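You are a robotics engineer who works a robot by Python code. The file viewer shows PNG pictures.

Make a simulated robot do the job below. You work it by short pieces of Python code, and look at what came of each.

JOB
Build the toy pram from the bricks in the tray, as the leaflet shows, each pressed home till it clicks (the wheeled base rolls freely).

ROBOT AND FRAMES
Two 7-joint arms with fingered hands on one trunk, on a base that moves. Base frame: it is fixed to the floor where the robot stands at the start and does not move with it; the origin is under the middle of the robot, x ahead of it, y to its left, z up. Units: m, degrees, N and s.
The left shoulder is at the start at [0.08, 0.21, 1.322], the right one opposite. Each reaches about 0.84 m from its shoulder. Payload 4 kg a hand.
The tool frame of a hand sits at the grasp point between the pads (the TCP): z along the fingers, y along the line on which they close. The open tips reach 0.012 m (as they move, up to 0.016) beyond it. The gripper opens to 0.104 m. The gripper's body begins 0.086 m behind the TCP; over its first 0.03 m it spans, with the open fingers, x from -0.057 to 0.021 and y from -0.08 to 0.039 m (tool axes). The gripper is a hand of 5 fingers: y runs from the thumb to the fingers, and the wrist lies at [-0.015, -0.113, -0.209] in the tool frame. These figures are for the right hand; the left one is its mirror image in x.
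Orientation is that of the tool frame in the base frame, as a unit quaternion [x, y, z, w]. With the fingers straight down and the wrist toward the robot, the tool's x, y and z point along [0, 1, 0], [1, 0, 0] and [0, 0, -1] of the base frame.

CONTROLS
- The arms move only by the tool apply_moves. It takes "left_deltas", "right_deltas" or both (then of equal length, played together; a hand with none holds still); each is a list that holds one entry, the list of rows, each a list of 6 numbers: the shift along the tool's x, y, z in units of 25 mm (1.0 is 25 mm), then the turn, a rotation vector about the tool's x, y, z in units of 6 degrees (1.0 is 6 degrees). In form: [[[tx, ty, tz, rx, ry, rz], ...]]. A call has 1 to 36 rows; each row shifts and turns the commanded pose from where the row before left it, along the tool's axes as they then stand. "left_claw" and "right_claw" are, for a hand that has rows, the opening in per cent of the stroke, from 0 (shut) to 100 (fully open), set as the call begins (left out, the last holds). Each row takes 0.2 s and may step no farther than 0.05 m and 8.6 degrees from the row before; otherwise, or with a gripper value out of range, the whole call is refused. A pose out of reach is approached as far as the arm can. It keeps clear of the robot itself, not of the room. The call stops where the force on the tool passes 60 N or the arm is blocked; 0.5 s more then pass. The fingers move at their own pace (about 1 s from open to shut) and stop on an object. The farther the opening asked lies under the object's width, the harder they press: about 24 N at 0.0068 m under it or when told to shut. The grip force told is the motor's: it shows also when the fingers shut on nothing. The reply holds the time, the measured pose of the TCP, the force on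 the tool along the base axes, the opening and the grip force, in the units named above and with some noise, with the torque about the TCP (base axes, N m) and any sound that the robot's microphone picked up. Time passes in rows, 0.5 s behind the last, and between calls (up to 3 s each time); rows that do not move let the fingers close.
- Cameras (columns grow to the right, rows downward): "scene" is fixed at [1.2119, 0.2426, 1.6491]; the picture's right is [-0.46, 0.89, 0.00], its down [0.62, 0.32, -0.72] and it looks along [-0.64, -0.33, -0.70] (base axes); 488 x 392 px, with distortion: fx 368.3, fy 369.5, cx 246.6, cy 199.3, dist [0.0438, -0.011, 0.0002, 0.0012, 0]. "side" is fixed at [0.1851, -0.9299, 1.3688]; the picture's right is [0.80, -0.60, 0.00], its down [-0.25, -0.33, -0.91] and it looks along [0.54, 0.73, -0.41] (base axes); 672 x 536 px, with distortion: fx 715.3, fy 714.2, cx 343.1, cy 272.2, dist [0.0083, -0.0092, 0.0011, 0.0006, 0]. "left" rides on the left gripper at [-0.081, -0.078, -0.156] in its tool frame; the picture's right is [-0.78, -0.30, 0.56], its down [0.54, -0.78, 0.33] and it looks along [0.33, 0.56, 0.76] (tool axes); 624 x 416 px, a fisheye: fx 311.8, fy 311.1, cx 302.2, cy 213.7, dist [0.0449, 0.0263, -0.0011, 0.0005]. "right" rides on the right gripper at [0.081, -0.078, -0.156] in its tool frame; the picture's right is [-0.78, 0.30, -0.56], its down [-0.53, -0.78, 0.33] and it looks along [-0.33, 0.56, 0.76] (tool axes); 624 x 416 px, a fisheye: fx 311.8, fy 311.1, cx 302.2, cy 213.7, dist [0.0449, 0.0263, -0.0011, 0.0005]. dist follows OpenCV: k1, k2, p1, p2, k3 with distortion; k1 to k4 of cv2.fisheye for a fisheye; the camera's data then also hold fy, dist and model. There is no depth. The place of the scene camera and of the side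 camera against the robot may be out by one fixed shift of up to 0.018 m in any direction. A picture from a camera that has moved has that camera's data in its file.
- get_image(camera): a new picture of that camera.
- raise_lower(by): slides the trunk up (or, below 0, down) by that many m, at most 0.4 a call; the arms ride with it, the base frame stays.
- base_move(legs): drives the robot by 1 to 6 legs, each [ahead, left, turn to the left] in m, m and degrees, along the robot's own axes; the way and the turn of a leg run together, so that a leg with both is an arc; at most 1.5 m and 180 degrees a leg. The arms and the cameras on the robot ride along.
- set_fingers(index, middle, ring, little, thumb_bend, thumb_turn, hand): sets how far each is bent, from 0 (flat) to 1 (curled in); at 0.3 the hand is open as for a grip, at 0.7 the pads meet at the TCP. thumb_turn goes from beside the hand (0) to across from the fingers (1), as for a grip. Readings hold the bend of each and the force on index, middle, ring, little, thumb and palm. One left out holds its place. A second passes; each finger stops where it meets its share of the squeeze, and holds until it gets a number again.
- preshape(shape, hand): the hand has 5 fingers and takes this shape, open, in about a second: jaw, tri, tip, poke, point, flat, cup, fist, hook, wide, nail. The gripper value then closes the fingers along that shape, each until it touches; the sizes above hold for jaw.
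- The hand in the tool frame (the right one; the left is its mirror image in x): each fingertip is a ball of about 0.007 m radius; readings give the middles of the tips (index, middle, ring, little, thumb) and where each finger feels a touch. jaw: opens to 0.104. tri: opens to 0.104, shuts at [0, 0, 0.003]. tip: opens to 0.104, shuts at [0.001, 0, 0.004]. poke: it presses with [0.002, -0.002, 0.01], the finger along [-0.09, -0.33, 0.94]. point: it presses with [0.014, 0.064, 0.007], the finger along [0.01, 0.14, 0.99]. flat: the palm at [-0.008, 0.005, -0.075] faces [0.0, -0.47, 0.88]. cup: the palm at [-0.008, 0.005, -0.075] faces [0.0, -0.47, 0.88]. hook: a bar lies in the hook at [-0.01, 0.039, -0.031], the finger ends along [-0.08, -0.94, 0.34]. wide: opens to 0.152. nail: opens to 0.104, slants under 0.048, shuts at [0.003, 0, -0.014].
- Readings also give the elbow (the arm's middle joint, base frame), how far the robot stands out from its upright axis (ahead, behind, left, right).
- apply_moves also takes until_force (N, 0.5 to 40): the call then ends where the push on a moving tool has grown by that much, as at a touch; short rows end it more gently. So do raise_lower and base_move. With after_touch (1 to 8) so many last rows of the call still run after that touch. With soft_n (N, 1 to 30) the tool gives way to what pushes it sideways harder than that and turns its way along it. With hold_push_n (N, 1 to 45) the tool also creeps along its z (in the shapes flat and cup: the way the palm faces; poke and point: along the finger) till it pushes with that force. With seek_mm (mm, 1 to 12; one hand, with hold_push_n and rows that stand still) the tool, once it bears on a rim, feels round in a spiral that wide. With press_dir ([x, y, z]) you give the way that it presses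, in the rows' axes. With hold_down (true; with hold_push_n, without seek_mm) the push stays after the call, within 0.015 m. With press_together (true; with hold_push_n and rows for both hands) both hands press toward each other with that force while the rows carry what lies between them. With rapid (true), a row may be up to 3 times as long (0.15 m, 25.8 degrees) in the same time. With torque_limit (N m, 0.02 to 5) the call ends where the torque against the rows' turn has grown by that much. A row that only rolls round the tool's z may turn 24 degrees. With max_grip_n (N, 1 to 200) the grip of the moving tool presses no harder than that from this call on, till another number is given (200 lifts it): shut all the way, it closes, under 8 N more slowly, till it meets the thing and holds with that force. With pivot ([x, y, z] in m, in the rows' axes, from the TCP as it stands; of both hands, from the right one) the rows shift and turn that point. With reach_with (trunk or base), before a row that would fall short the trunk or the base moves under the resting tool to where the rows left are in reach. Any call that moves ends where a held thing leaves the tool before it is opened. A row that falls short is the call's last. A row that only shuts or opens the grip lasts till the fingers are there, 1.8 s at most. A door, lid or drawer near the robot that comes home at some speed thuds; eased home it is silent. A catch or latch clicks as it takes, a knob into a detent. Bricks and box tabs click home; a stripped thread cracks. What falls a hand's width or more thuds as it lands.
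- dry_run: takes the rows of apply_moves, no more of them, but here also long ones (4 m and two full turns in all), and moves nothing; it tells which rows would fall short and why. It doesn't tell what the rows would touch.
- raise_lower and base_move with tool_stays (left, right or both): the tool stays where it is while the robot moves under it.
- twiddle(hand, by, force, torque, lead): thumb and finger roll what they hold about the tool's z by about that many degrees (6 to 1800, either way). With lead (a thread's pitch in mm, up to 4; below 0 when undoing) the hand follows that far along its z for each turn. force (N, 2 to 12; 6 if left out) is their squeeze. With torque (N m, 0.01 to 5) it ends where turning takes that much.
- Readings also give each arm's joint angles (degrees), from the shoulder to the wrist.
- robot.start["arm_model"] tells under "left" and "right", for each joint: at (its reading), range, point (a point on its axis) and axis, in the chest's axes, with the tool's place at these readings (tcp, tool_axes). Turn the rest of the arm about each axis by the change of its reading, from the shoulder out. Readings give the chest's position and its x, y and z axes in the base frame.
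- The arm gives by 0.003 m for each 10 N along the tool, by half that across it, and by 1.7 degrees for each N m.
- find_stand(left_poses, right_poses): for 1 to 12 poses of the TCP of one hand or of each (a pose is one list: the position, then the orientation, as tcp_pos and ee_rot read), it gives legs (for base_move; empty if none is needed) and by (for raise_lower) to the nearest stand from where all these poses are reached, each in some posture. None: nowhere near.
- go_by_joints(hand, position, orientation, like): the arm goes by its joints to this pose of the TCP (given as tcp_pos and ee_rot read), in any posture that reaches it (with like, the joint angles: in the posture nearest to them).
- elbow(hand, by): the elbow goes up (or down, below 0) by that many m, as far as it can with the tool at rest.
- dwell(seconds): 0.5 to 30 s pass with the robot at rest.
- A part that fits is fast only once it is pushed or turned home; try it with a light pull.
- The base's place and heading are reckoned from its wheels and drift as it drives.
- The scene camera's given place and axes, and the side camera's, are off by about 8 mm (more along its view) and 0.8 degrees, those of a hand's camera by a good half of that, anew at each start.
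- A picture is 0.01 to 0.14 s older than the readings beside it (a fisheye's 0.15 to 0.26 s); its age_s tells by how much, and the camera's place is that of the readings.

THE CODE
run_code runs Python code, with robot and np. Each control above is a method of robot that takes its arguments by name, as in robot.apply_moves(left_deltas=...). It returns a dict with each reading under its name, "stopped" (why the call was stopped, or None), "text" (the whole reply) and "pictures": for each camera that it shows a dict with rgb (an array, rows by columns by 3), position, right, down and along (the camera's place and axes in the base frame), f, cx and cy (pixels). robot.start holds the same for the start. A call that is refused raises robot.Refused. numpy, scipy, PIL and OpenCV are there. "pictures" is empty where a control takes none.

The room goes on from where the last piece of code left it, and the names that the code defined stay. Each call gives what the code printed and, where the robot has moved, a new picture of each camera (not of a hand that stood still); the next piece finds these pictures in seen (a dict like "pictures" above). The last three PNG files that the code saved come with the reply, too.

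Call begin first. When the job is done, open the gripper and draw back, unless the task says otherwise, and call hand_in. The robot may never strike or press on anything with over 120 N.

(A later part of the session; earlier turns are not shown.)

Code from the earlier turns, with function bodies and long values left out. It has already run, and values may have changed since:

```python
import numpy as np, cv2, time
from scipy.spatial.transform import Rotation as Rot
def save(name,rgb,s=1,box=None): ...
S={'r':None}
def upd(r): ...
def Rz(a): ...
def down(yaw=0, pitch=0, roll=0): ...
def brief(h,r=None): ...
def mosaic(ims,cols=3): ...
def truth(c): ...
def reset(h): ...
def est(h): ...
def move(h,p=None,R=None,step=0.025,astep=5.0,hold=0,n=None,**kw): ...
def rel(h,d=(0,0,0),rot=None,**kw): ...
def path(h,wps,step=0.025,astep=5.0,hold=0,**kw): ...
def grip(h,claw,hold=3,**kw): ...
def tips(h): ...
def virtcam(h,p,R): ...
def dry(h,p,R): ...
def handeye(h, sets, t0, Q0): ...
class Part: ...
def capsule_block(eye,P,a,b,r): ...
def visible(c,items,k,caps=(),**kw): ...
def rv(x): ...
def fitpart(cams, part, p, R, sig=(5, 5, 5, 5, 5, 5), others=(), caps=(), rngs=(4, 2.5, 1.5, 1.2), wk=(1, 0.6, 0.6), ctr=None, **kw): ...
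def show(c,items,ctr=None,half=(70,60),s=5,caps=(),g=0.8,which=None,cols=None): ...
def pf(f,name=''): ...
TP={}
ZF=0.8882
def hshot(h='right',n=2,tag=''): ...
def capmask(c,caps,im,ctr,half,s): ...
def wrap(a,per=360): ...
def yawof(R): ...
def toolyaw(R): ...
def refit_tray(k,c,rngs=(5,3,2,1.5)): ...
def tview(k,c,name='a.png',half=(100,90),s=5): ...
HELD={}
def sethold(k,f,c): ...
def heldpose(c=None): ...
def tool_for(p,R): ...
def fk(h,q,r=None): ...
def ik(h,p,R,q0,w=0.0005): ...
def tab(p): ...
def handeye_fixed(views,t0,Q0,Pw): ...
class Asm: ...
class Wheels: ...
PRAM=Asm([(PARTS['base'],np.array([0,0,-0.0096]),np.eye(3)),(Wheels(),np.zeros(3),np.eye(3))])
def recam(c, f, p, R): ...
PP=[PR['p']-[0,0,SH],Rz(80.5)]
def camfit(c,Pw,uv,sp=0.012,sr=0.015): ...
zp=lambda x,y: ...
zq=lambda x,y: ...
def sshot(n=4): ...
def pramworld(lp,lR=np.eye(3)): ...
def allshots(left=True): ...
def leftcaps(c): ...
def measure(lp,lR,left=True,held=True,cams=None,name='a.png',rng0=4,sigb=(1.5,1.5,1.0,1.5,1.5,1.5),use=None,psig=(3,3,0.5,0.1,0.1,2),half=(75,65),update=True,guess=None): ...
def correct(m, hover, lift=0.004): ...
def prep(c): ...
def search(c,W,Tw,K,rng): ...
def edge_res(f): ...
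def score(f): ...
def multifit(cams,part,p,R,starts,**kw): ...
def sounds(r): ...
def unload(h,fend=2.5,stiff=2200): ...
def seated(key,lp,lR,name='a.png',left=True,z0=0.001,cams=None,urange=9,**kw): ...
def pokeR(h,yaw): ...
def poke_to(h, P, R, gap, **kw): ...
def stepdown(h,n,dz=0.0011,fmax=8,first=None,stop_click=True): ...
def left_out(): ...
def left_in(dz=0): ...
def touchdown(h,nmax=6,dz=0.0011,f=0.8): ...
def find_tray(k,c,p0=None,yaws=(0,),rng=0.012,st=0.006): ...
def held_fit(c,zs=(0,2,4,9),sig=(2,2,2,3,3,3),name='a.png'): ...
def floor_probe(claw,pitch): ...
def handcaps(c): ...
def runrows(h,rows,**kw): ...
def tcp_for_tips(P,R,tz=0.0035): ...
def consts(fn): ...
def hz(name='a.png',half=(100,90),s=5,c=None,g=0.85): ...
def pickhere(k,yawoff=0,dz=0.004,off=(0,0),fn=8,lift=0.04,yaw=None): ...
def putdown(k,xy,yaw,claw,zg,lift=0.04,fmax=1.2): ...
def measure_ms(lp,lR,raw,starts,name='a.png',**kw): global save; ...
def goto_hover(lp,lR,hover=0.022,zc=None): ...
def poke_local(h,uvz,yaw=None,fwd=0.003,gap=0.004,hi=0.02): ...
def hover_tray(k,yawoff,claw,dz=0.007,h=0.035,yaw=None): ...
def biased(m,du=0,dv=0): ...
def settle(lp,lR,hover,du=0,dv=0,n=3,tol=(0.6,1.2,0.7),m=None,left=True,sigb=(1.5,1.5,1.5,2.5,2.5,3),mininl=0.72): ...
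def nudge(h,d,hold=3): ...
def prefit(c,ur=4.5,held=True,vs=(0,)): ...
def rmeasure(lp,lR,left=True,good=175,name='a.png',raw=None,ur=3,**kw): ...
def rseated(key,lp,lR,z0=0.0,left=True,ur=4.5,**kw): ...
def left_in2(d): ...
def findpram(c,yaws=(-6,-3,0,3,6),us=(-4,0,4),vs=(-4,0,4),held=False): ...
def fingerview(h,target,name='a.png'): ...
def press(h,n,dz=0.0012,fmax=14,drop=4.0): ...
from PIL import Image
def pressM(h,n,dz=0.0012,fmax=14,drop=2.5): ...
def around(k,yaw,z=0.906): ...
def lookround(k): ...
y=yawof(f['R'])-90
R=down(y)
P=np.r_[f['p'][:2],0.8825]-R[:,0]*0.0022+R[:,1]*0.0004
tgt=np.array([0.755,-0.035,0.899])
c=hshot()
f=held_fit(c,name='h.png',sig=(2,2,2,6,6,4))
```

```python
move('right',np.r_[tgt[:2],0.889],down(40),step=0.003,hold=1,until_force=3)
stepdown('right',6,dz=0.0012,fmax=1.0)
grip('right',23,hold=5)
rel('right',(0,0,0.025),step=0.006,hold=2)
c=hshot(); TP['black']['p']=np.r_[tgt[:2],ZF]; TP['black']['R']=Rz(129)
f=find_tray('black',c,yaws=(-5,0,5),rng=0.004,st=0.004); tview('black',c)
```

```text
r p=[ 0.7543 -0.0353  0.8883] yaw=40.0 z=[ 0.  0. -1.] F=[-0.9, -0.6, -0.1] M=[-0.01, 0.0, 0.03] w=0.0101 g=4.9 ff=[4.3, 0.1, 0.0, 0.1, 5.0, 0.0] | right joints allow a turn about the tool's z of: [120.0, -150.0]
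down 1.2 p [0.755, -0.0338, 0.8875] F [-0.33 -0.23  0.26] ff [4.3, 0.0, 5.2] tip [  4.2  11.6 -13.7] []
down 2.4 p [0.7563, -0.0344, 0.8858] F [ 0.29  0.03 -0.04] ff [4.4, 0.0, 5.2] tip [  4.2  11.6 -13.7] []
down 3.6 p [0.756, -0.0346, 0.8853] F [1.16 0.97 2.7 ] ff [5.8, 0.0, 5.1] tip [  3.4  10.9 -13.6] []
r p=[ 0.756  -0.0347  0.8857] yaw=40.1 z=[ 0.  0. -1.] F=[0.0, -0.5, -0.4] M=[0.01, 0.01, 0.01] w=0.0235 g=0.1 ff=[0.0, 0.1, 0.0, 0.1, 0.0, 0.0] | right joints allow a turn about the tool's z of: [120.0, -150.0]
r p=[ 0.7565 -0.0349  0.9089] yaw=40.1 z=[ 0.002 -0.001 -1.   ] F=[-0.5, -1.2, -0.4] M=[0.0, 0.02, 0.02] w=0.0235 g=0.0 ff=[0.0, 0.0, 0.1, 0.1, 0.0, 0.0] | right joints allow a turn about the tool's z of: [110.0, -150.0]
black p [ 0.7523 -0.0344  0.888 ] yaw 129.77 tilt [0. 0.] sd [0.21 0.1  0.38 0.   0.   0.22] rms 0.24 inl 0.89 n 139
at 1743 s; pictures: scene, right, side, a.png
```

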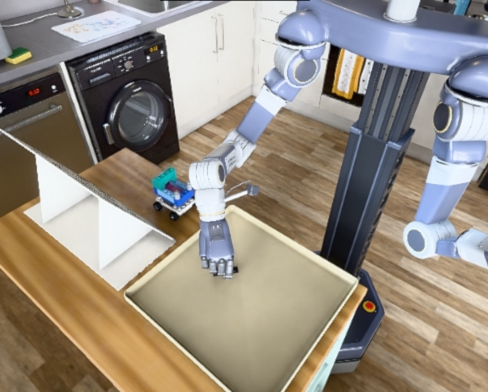

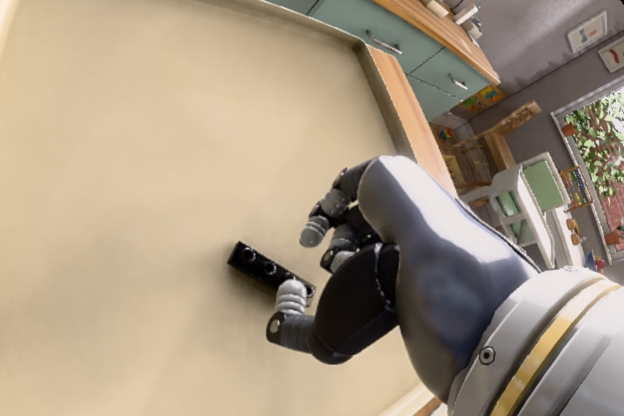

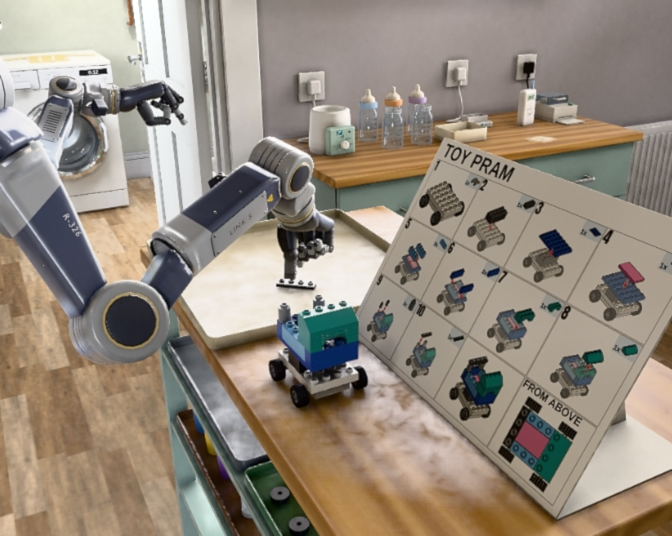

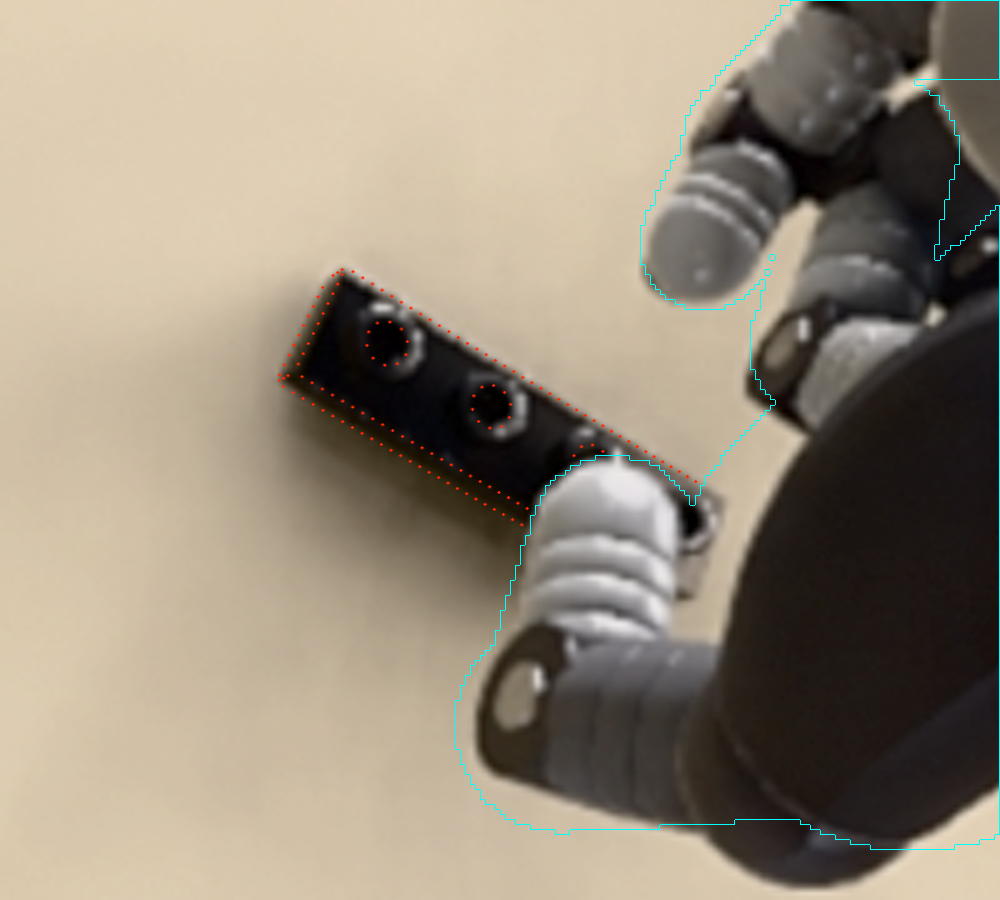

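```python
p0,R0=est('right')
path('right',[(np.r_[p0[:2],0.95],R0,0.015),(np.array([0.79,0.06,0.985]),R0)],step=0.025,hold=1)
r=upd(robot.raise_lower(by=0.07)); print(r['stopped'])
r=upd(robot.base_move(legs=[[-0.055,-0.15,-0.3]])); print(r['stopped'])
reset('right'); reset('left'); brief('right',r)
print([l for l in r['text'].split('\n') if 'base' in l.lower()][:3])
# look at the pram from the coming work pose
ph,_=pramworld(np.array([0.040,0,0.13]))
print(dry('right',ph,down(82)))
move('right',ph,down(82),step=0.02,astep=6,hold=3)
c=hshot(); findpram(c,yaws=(-2,0,2),us=(-4,0,4),vs=(-4,0,4))
save('a.png',show(c,[(PRAM,PP[0],PP[1])],half=(130,110),s=4))
```

```text
r p=[0.7902 0.0596 0.984 ] yaw=40.1 z=[ 0.  0. -1.] F=[0.4, -0.5, -1.0] M=[-0.04, -0.02, 0.02] w=0.0235 g=0.0 ff=[0.0, 0.0, 0.0, 0.0, 0.0, 0.0] | right joints allow a turn about the tool's z of: [90.0, -110.0]
None
None
r p=[ 0.7082 -0.0813  1.0546] yaw=39.8 z=[-0.001 -0.002 -1.   ] F=[0.5, 0.5, -0.4] M=[0.04, -0.02, 0.0] w=0.0235 g=0.0 ff=[0.0, 0.0, 0.0, 0.0, 0.1, 0.1]
[]
every row is in reach
r p=[ 0.6253 -0.2427  1.0458] yaw=81.9 z=[ 0.002 -0.002 -1.   ] F=[0.1, -0.1, 0.7] M=[-0.03, 0.01, 0.0] w=0.0236 g=0.0 ff=[0.0, 0.0, 0.0, 0.1, 0.0, 0.0] | right joints allow a turn about the tool's z of: [130.0, -120.0]
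[647, 646, 646, 646, 646, 645]
pram [ 0.6191 -0.2841  0.9166] yaw 82.10 inl 0.79 [[ 0.658 -0.177  0.917]]
at 1752 s; pictures: scene, right, left, side, a.png
```

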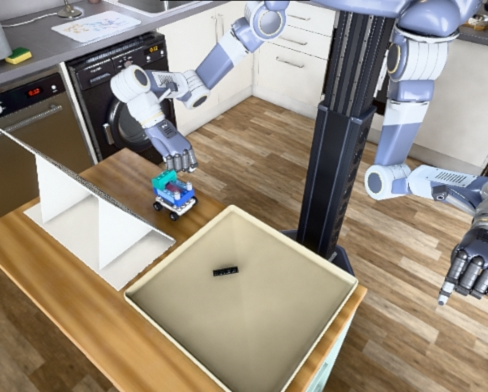

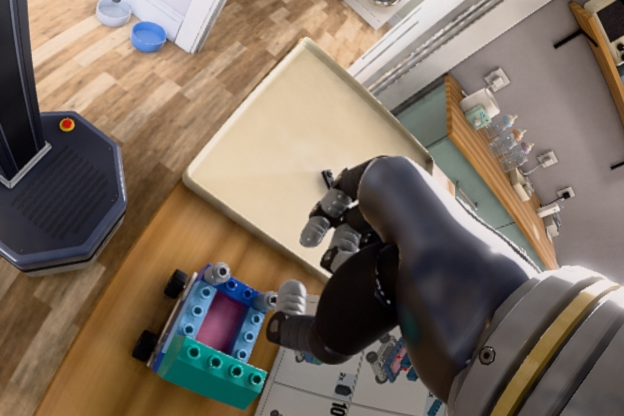

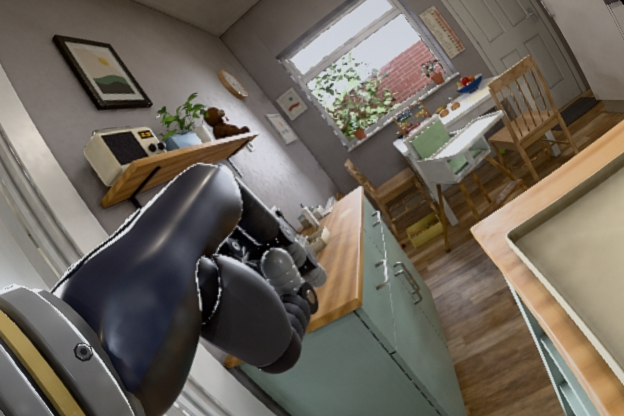

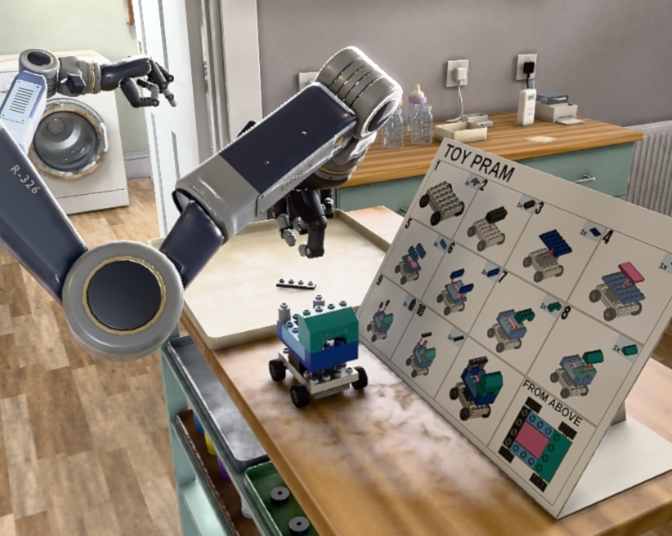

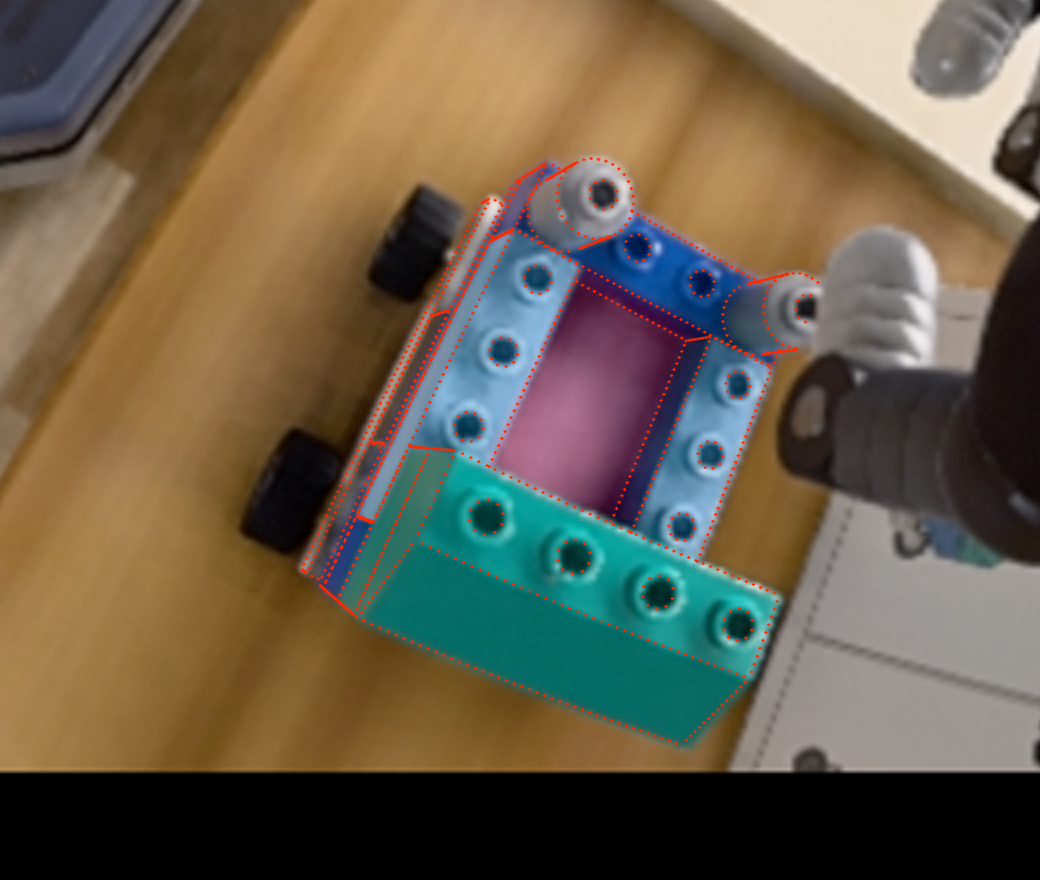

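```python
yw=yawof(PP[1]); Rw_=down(yw)
ph,_=pramworld(np.array([0.040,-0.003,0.085]))
move('right',ph,Rw_,step=0.008,hold=1,quiet=True)
ph,_=pramworld(np.array([0.040,-0.003,0.061]))
r=move('right',ph,Rw_,step=0.003,hold=2,until_force=1.5)
c=hshot(); prefit(c,3,held=False)
print(type(c['caps']), len(c['caps']))
for cp in c['caps']:
    try:
        a,b,rad=cp[:3]; print((PP[1].T@(np.array(a)-PP[0])*1e3).round(0),(PP[1].T@(np.array(b)-PP[0])*1e3).round(0),round(rad*1e3,1))
    except Exception as e: print(cp); break
cs=sshot(); save('a.png',mosaic([show(c,[(PRAM,PP[0],PP[1])],half=(90,80),s=4),show(cs,[],half=(45,40),s=8) if False else np.array(Image.fromarray(cs['rgb']).crop((270,260,360,340)).resize((720,640),Image.LANCZOS))],2))
```

```text
r p=[ 0.6269 -0.2424  0.9777] yaw=82.2 z=[ 0.002 -0.002 -1.   ] F=[0.1, 0.3, 0.5] M=[0.0, -0.01, -0.03] w=0.0236 g=0.1 ff=[0.0, 0.0, 0.0, 0.0, 0.1, 0.1] | right joints allow a turn about the tool's z of: [160.0, -120.0]
prefit moved [0.3 0.1] yaw 81.75 inl 0.85 score 548
<class 'list'> 8
[61. -0. 74.] [76. -0. 77.] 8.2
[76. -0. 77.] [ 90.  -0. 100.] 9.0
[ 90.  -0. 100.] [ 68.   4. 141.] 10.5
[20. -1. 77.] [-2. -1. 80.] 9.3
[-2. -1. 80.] [  1.  -3. 111.] 11.0
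[  8.  -3. 127.] [ 24.  -3. 156.] 20.0
[ 35. -10. 108.] [ 47. -10.  92.] 8.0
[ 47. -10.  92.] [ 75. -10.  92.] 9.0
at 1756 s; pictures: scene, right, side, a.png
```

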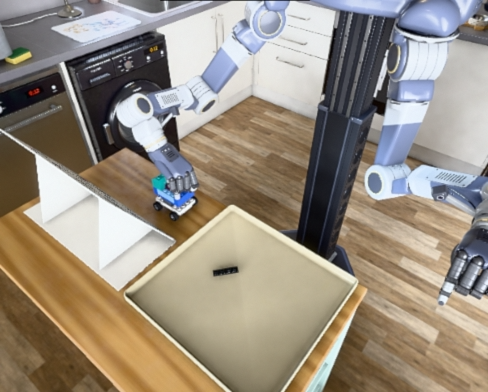

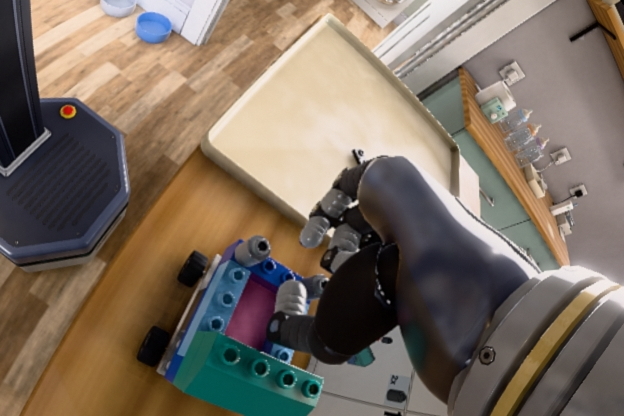

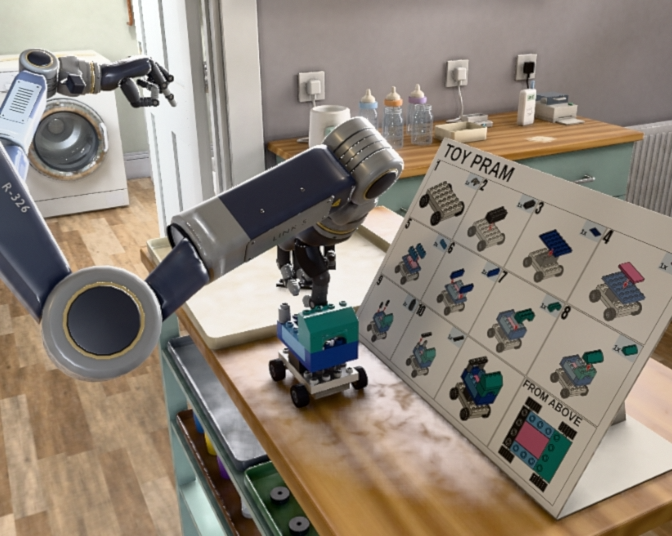

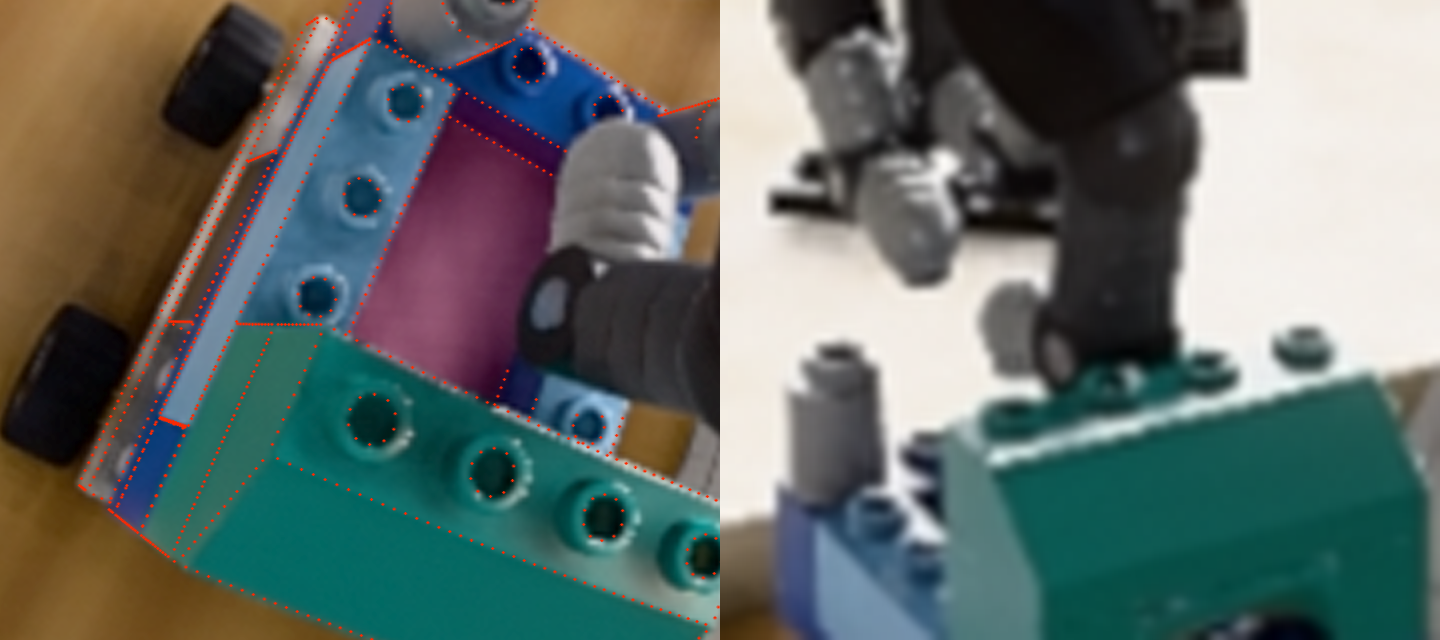

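```python
rel('right',(0,0,0.06),step=0.008,quiet=True)
f=TP['black']; y=yawof(f['R'])-90; R=down(y)
P=np.r_[f['p'][:2],0.8825]-R[:,0]*0.002
print(y,dry('right',P,R))
path('right',[(np.r_[P[:2],1.02],R),(P+[0,0,0.03],R,0.015)],step=0.025,astep=6,hold=3)
c=hshot(); f=find_tray('black',c,rng=0.004,st=0.004); tview('black',c)
print((c['tR'].T@(f['p']-c['tp'])*1e3).round(1),np.array(S['r']['right_fingertips'])[[0,4]])
```

```text
39.774053918406736 every row is in reach
r p=[ 0.7521 -0.0352  0.9133] yaw=39.8 z=[-0.005  0.004 -1.   ] F=[-0.3, 0.1, 0.0] M=[-0.01, 0.0, 0.01] w=0.0236 g=0.0 ff=[0.1, 0.0, 0.1, 0.1, 0.1, 0.0] | right joints allow a turn about the tool's z of: [120.0, -60.0]
black p [ 0.752  -0.0367  0.8881] yaw 129.77 tilt [0. 0.] sd [0.22 0.1  0.39 0.   0.   0.23] rms 0.25 inl 0.88 n 136
[-0.2 -1.5 24.7] [[ 0.002   0.0209 -0.0132]
 [ 0.0019 -0.02   -0.0161]]
at 1764 s; pictures: scene, right, side, a.png
```

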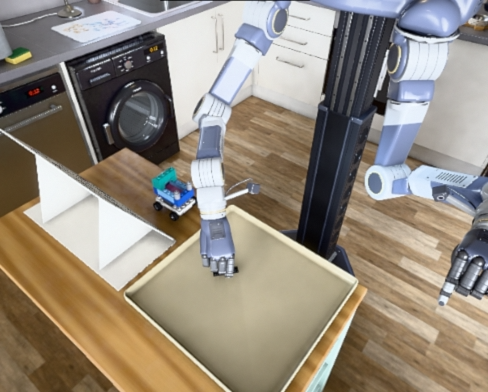

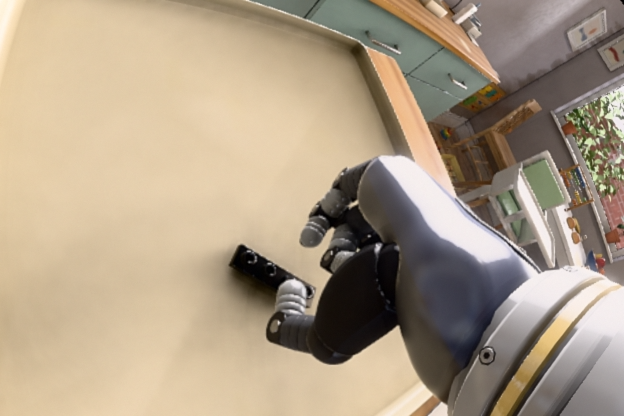

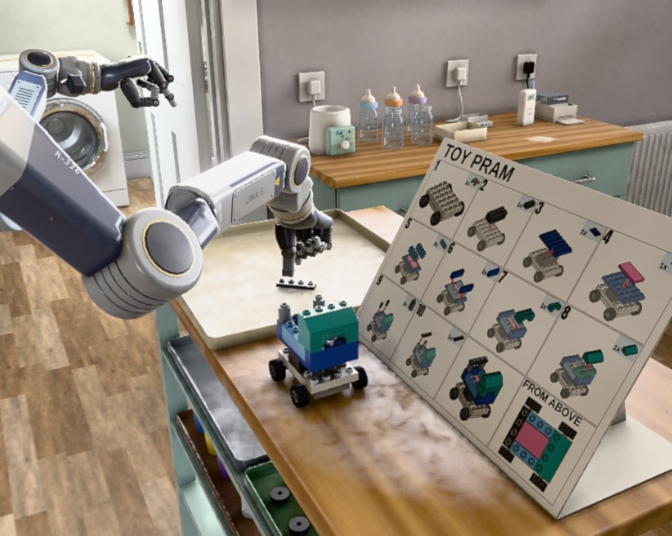

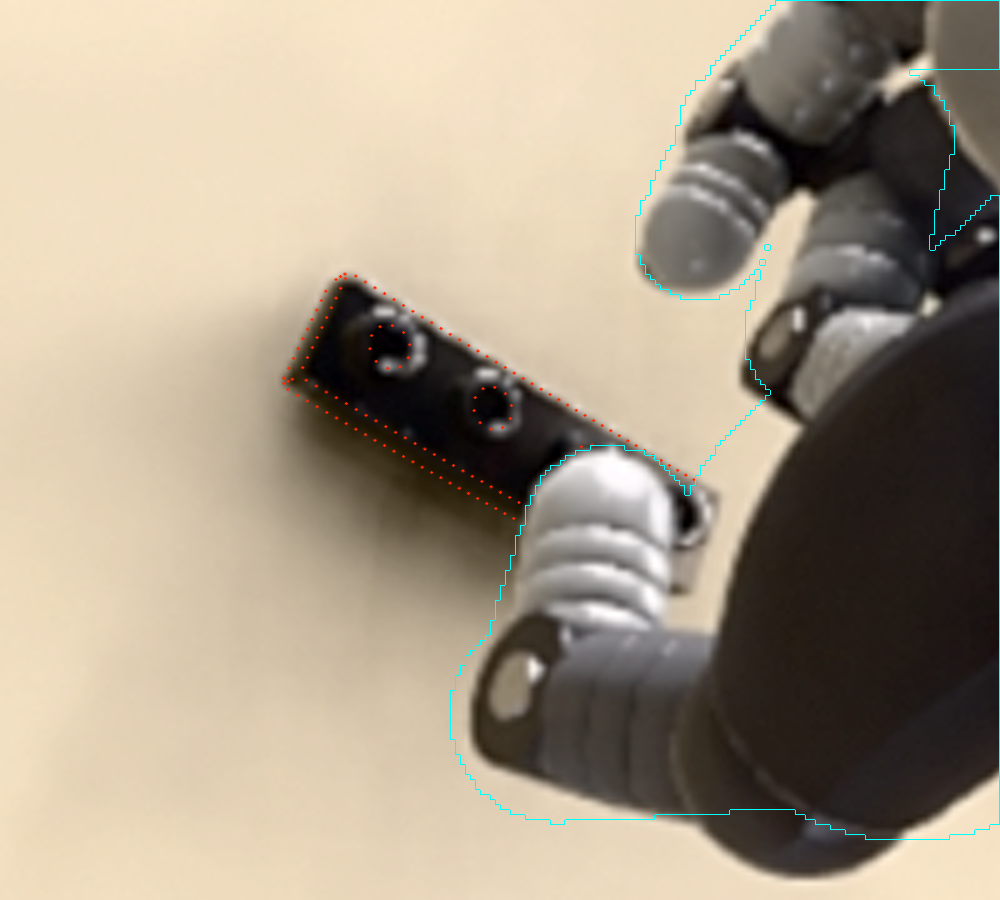

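```python
f=TP['black']; y=yawof(f['R'])-90
Rn=down(y)@Rot.from_euler('y',4,degrees=True).as_matrix()@Rot.from_euler('x',-3,degrees=True).as_matrix()
Pc=np.r_[f['p'][:2],ZF]
P=Pc-Rn@np.array([0.0022,-0.0003,-0.0060])
move('right',P+[0,0,0.014],Rn,step=0.005,hold=1,quiet=True)
move('right',P+[0,0,0.004],Rn,step=0.003,hold=2,until_force=3)
stepdown('right',7,dz=0.0011,fmax=2.4)
print(S['r'].get('right_touch'))
c=hshot(); f=find_tray('black',c,rng=0.002,st=0.002)
t=(c['tR'].T@(f['p']-c['tp'])*1e3); print(t.round(1))
def hstate():
    r=S['r']; print('t',r.get('time'),'w',r['right_width'],'ff',[r['right_finger forces'][i] for i in (0,4)],'touch',[r['right_touch'][i] for i in (0,4)] if r.get('right_touch') else None)
if abs(t[1])<3:
    grip('right',0,hold=8,max_grip_n=5); hstate()
    c=hshot(); f=find_tray('black',c,rng=0.002,st=0.002); sethold('black',TP['black'],c)
    rel('right',(0,0,0.010),step=0.002,hold=2); hstate()
    for k in range(4):
        upd(robot.dwell(seconds=1.5)); hstate()
    c=hshot(); f=held_fit(c,name='h.png',sig=(2,2,2,6,6,4))
    print('long axis in tool',(c['tR'].T@f['R'][:,0]).round(3),'up',(c['tR'].T@f['R'][:,2]).round(3))
```

```text
r p=[ 0.7541 -0.0376  0.8863] yaw=39.3 z=[-0.005  0.088 -0.996] F=[1.0, 0.2, 0.7] M=[0.0, -0.02, 0.02] w=0.0236 g=0.0 ff=[0.0, 0.0, 0.0, 0.0, 0.1, 0.1] | right joints allow a turn about the tool's z of: [120.0, -50.0]
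down 1.1 p [0.7537, -0.0377, 0.8843] F [0.01 0.15 0.14] ff [0.1, 0.1, 0.0] tip [  2.   20.9 -13.2] []
down 2.2 p [0.7545, -0.0387, 0.885] F [0.06 0.21 0.03] ff [0.0, 0.1, 0.1] tip [  2.   20.9 -13.2] []
down 3.3 p [0.7542, -0.0376, 0.8834] F [ 0.21 -0.43 -0.33] ff [0.1, 0.1, 0.0] tip [  2.   20.9 -13.2] []
down 4.4 p [0.7538, -0.0373, 0.8835] F [-0.14  0.03  0.74] ff [0.0, 0.0, 1.3] tip [  2.   20.9 -13.2] []
down 5.5 p [0.7536, -0.0384, 0.8836] F [ 0.05 -0.1   2.73] ff [0.0, 0.0, 2.7] tip [  2.   20.9 -13.2] []
[None, None, None, None, [-0.002, -0.0218, -0.0082]]
black p [ 0.7515 -0.0359  0.8881] yaw 129.15 tilt [0. 0.] sd [0.26 0.13 0.38 0.   0.   0.36] rms 0.39 inl 0.68 n 138
[ 3.3 -0.2 -7.3]
r p=[ 0.7534 -0.0375  0.882 ] yaw=39.3 z=[-0.005  0.088 -0.996] F=[-0.3, -1.7, 2.5] M=[0.0, 0.02, -0.01] w=0.0106 g=5.2 ff=[5.7, 0.0, 0.0, 0.1, 6.9, 0.1] | right joints allow a turn about the tool's z of: [120.0, -50.0]
t None w 0.0106 ff [5.7, 6.9] touch [[0.0023, 0.0056, -0.0099], [-0.0008, -0.0095, -0.0096]]
black p [ 0.7503 -0.0366  0.8881] yaw 130.19 tilt [0. 0.] sd [0.26 0.13 0.38 0.   0.   0.33] rms 0.32 inl 0.76 n 114
held black t [ 3.58 -1.59 -7.34] long axis [ 0.9975 -0.0118  0.0695] up [ 0.0701  0.0523 -0.9962]
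r p=[ 0.7536 -0.0381  0.8907] yaw=39.3 z=[-0.005  0.088 -0.996] F=[0.0, -0.2, 0.3] M=[0.0, 0.0, 0.04] w=0.0106 g=4.7 ff=[4.3, 0.0, 0.0, 0.1, 4.3, 0.0] | right joints allow a turn about the tool's z of: [120.0, -50.0]
t None w 0.0106 ff [4.3, 4.3] touch [[0.0005, 0.0074, -0.0086], [0.0012, -0.0089, -0.0101]]
t None w 0.0106 ff [4.4, 4.2] touch [[0.0013, 0.0072, -0.0088], [0.0015, -0.0091, -0.0098]]
t None w 0.0094 ff [4.3, 4.3] touch [[0.0017, 0.0063, -0.0096], [0.0001, -0.0089, -0.0096]]
t None w 0.0094 ff [4.4, 4.3] touch [[0.001, 0.0068, -0.0092], [0.0001, -0.0091, -0.0083]]
t None w 0.0094 ff [4.4, 4.3] touch [[0.0009, 0.0064, -0.0098], [-0.0001, -0.0089, -0.0084]]
 p [ 0.751 -0.037  0.896] yaw 127.70 tilt [ 2.06 12.94] sd [0.54 0.21 0.89 1.14 1.42 0.6 ] rms 0.17 inl 1.00 n 105
[56. 53. 53. 56. 55. 30.]
in tool [ 2.7 -1.4 -5.3] touch [[0.0014, 0.0076, -0.0099], None, None, None, [0.0001, -0.0088, -0.0093]] tips [[2.5, 11.4, -13.1], [-8.6, -2.7, -57.6], [2.9, -13.9, -15.8]]
long axis in tool [0.973 0.022 0.229] up [ 0.219  0.222 -0.95 ]
at 1781 s; pictures: scene, right, side, h.png
```

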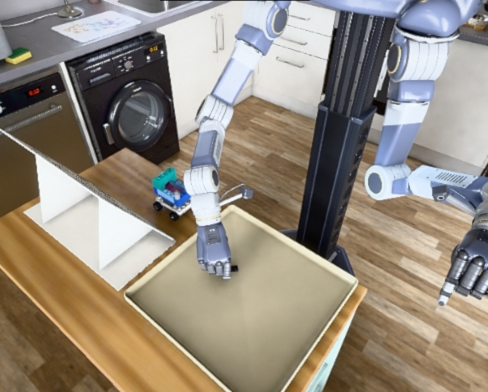

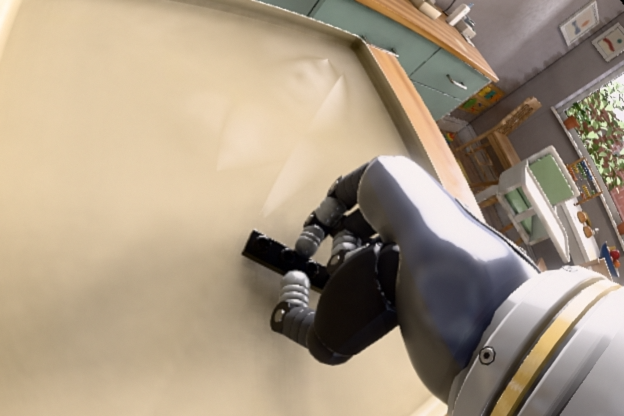

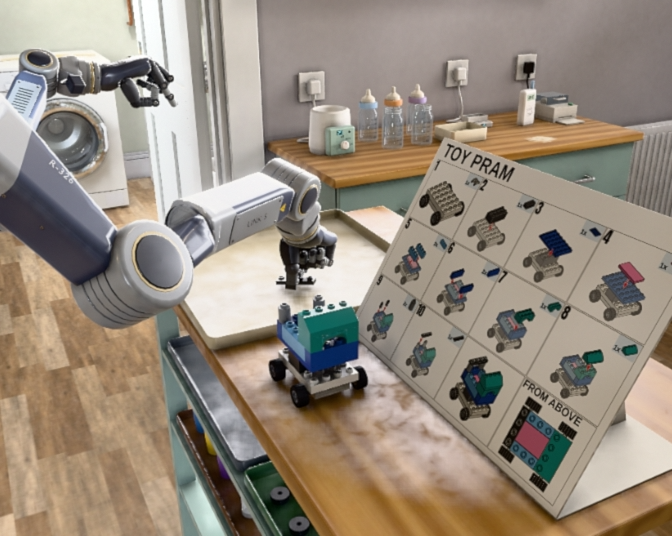

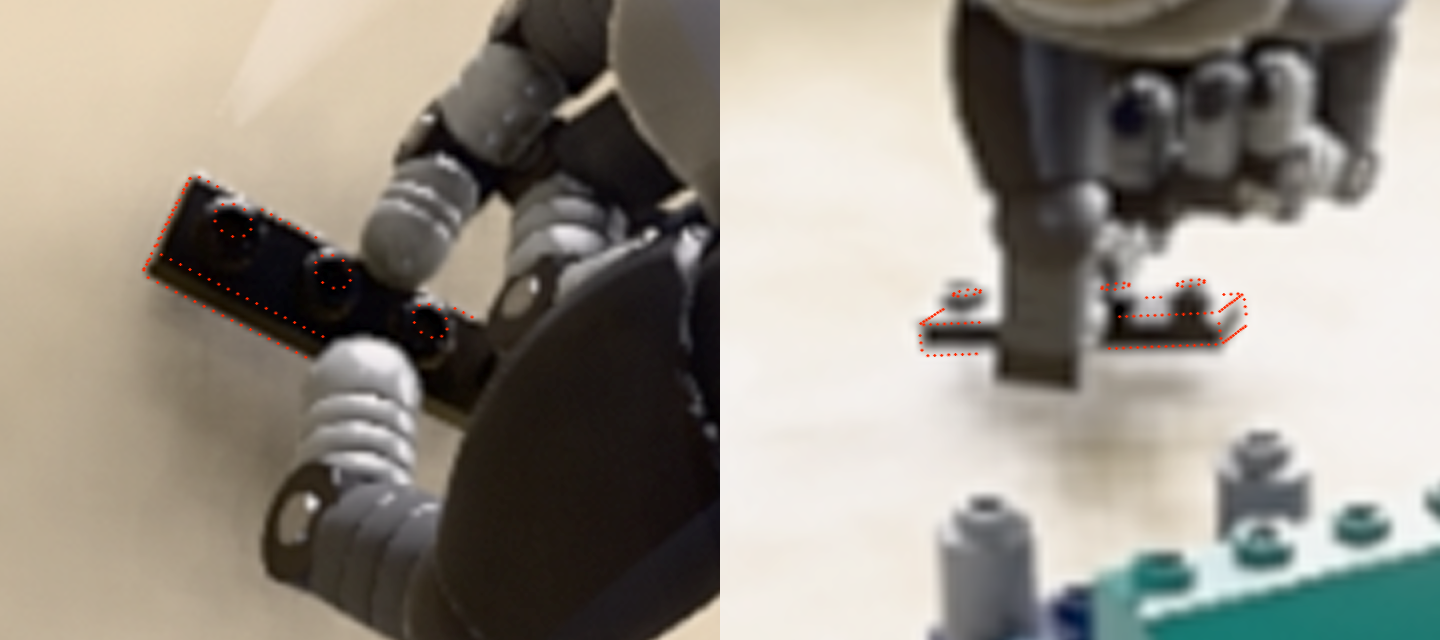

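```python
def hfit2(name='h.png',verbose=True):
    c=hshot(); p,R=heldpose(c)
    best=None
    for rx in (-8,0,8):
        for ry in (-6,0,6):
            for dz in (-2,0,2):
                R2=R@Rot.from_euler('xy',[rx,ry],degrees=True).as_matrix()
                ray=(c['position']-p)/np.linalg.norm(c['position']-p)
                f=fitpart([c],HELD['part'],p+ray*dz*1e-3,R2,sig=(2,2,2,6,6,4),rngs=(3,2,1.5,1.2)); s=score(f)
                if best is None or s>best[0]: best=(s,f)
    f=best[1]
    print('score %d inl %.2f'%(best[0],f['inl']),'in tool',(c['tR'].T@(f['p']-c['tp'])*1e3).round(1),'long',(c['tR'].T@f['R'][:,0]).round(3),'up',(c['tR'].T@f['R'][:,2]).round(3),'world up',f['R'][:,2].round(3))
    cs=sshot(); it=[(HELD['part'],f['p'],f['R'])]; cs['caps']=c['caps']
    save(name,mosaic([show(c,it,half=(90,80),s=4),show(cs,it,half=(45,40),s=8)],2))
    return c,f
sethold('black',f,c)
c,f=hfit2(); sethold('black',f,c)
# level the plate, long axis along the pram's v, still over the tray
pw,Rw=pramworld(np.array([0.040,0,0.064]),Rz(90))
Rl=Rz(yawof(f['R'])+15)
tp,tR=tool_for(np.r_[f['p'][:2],ZF+0.014],Rl)
print(tp,toolyaw(tR),tR[:,2].round(3),dry('right',tp,tR))
move('right',tp,tR,step=0.004,astep=4,hold=3); hstate()
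c,f=hfit2('h1.png')
upd(robot.dwell(seconds=6)); hstate()
c,f=hfit2('h2.png')
```

```text
held black t [ 2.67 -1.4  -5.28] long axis [0.9731 0.0221 0.2294] up [ 0.2189  0.222  -0.9501]
score 56 inl 1.00 in tool [ 2.6 -1.3 -5.2] long [0.973 0.022 0.229] up [ 0.219  0.21  -0.953] world up [0.027 0.218 0.976]
held black t [ 2.65 -1.32 -5.2 ] long axis [0.9733 0.022  0.2286] up [ 0.2191  0.2101 -0.9528]
[ 0.7536 -0.0358  0.8969] 53.99875935503592 [-0.061  0.297 -0.953] every row is in reach
r p=[ 0.7541 -0.0349  0.8963] yaw=54.1 z=[-0.059  0.297 -0.953] F=[0.1, 0.0, 0.0] M=[-0.02, 0.0, -0.04] w=0.0101 g=4.9 ff=[5.8, 0.0, 0.0, 0.1, 5.8, 0.0] | right joints allow a turn about the tool's z of: [140.0, -20.0]
t None w 0.0101 ff [5.8, 5.8] touch [[0.0001, 0.0074, -0.0089], [-0.0001, -0.0087, -0.0094]]
score 64 inl 0.96 in tool [ 1.6  0.6 -1.6] long [0.973 0.022 0.229] up [ 0.228  0.032 -0.973] world up [-0.109 -0.143  0.984]
t None w 0.0101 ff [5.8, 5.7] touch [[0.0002, 0.007, -0.0088], [0.0003, -0.0085, -0.0088]]
score 64 inl 0.96 in tool [ 1.6  0.6 -1.6] long [0.974 0.021 0.225] up [ 0.224  0.03  -0.974] world up [-0.107 -0.146  0.984]
at 1791 s; pictures: scene, right, side, h.png, h1.png, h2.png
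```

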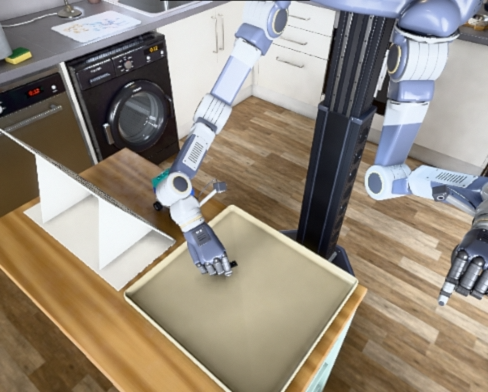

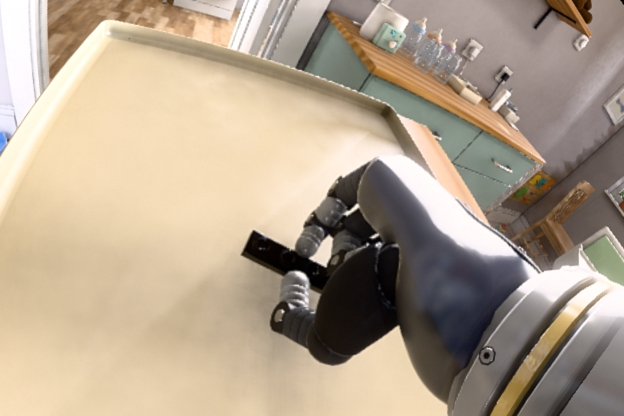

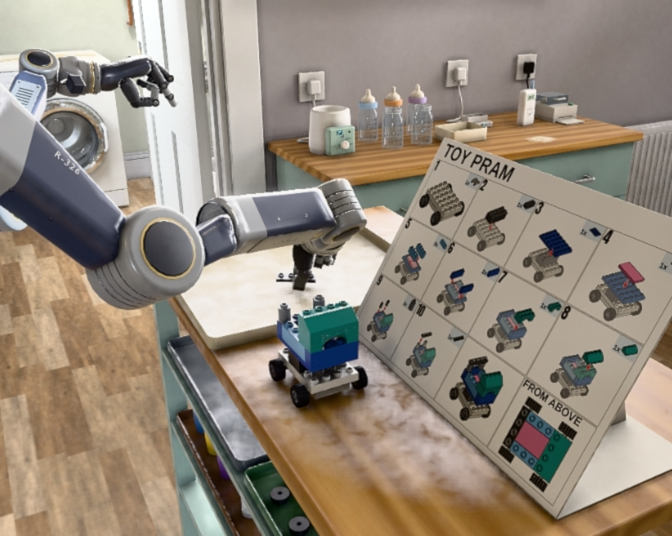

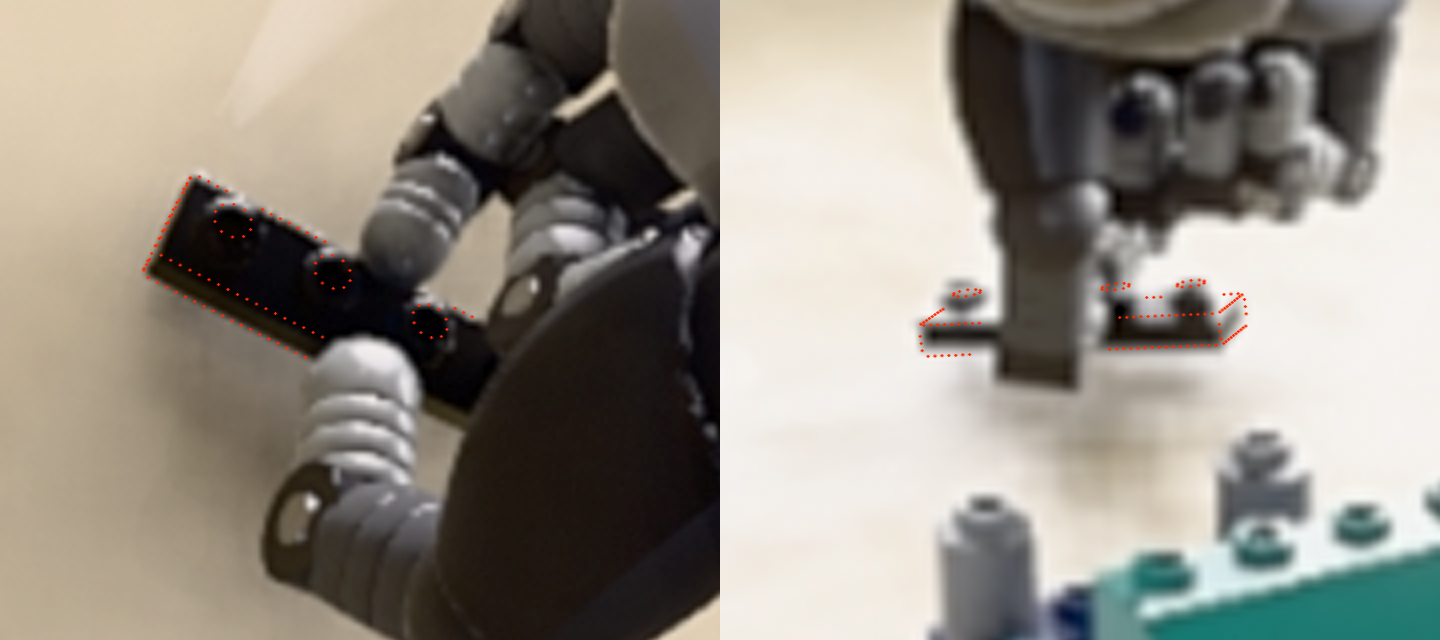

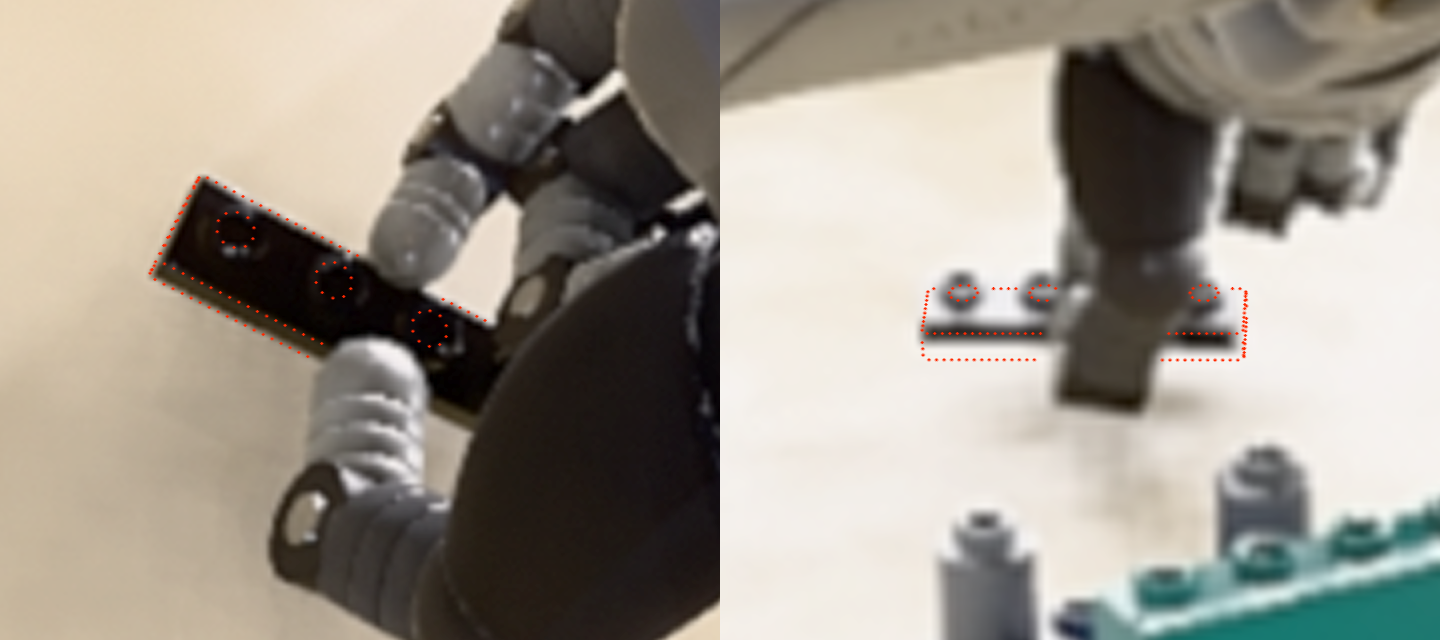

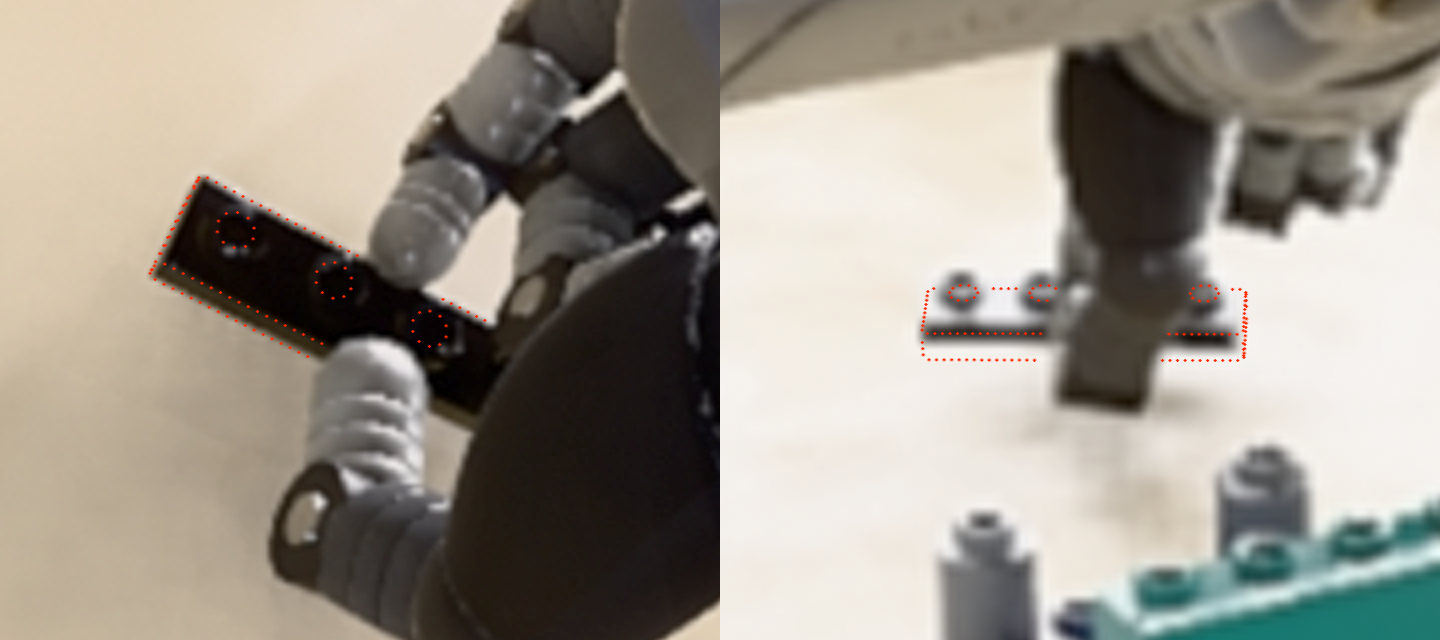

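```python
sethold('black',f,c)
Rl=Rz(yawof(f['R'])+10)
tp,tR=tool_for(np.r_[f['p'][:2],ZF+0.012],Rl)
print(tp,toolyaw(tR),tR[:,2].round(3),dry('right',tp,tR))
move('right',tp,tR,step=0.004,astep=4,hold=2); hstate()
c,f=hfit2('h1.png')
for d in ([0,-0.03,0.0],[-0.03,0,0.004],[0,0.002,-0.002],[0.002,0,-0.002]):
    rel('right',d,step=0.012,hold=2,quiet=True); hstate()
c,f=hfit2('h2.png')
```

```text
held black t [ 1.62  0.63 -1.56] long axis [0.9741 0.021  0.2251] up [ 0.2244  0.0302 -0.974 ]
[ 0.7537 -0.0358  0.8983] 64.03150167040847 [-0.189  0.125 -0.974] every row is in reach
r p=[ 0.7538 -0.0343  0.8993] yaw=64.0 z=[-0.19   0.125 -0.974] F=[-0.4, -0.1, 0.2] M=[0.01, 0.0, 0.01] w=0.0102 g=4.7 ff=[5.9, 0.0, 0.0, 0.0, 5.9, 0.0] | right joints allow a turn about the tool's z of: [130.0, -10.0]
t None w 0.0102 ff [5.9, 5.9] touch [[0.0001, 0.0068, -0.0096], [-0.0001, -0.0092, -0.0093]]
score 65 inl 0.98 in tool [ 1.   1.2 -0.3] long [ 0.969 -0.01   0.246] up [ 0.246 -0.002 -0.969] world up [-0.034 -0.019  0.999]
t None w 0.0102 ff [5.9, 5.9] touch [[0.0001, 0.0069, -0.0096], [0.0004, -0.009, -0.0094]]
t None w 0.0102 ff [5.7, 5.9] touch [[0.0004, 0.0071, -0.0087], [-0.0006, -0.0088, -0.0087]]
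t None w 0.0102 ff [5.8, 5.9] touch [[-0.0005, 0.0071, -0.008], [-0.0009, -0.0092, -0.0097]]
t None w 0.0102 ff [5.7, 5.9] touch [[-0.0002, 0.0074, -0.0085], [-0.0009, -0.0093, -0.0096]]
score 66 inl 0.98 in tool [ 1.   1.1 -0.5] long [ 0.97  -0.017  0.244] up [ 0.244 -0.008 -0.97 ] world up [-0.034 -0.026  0.999]
at 1797 s; pictures: scene, right, side, h1.png, h2.png
```

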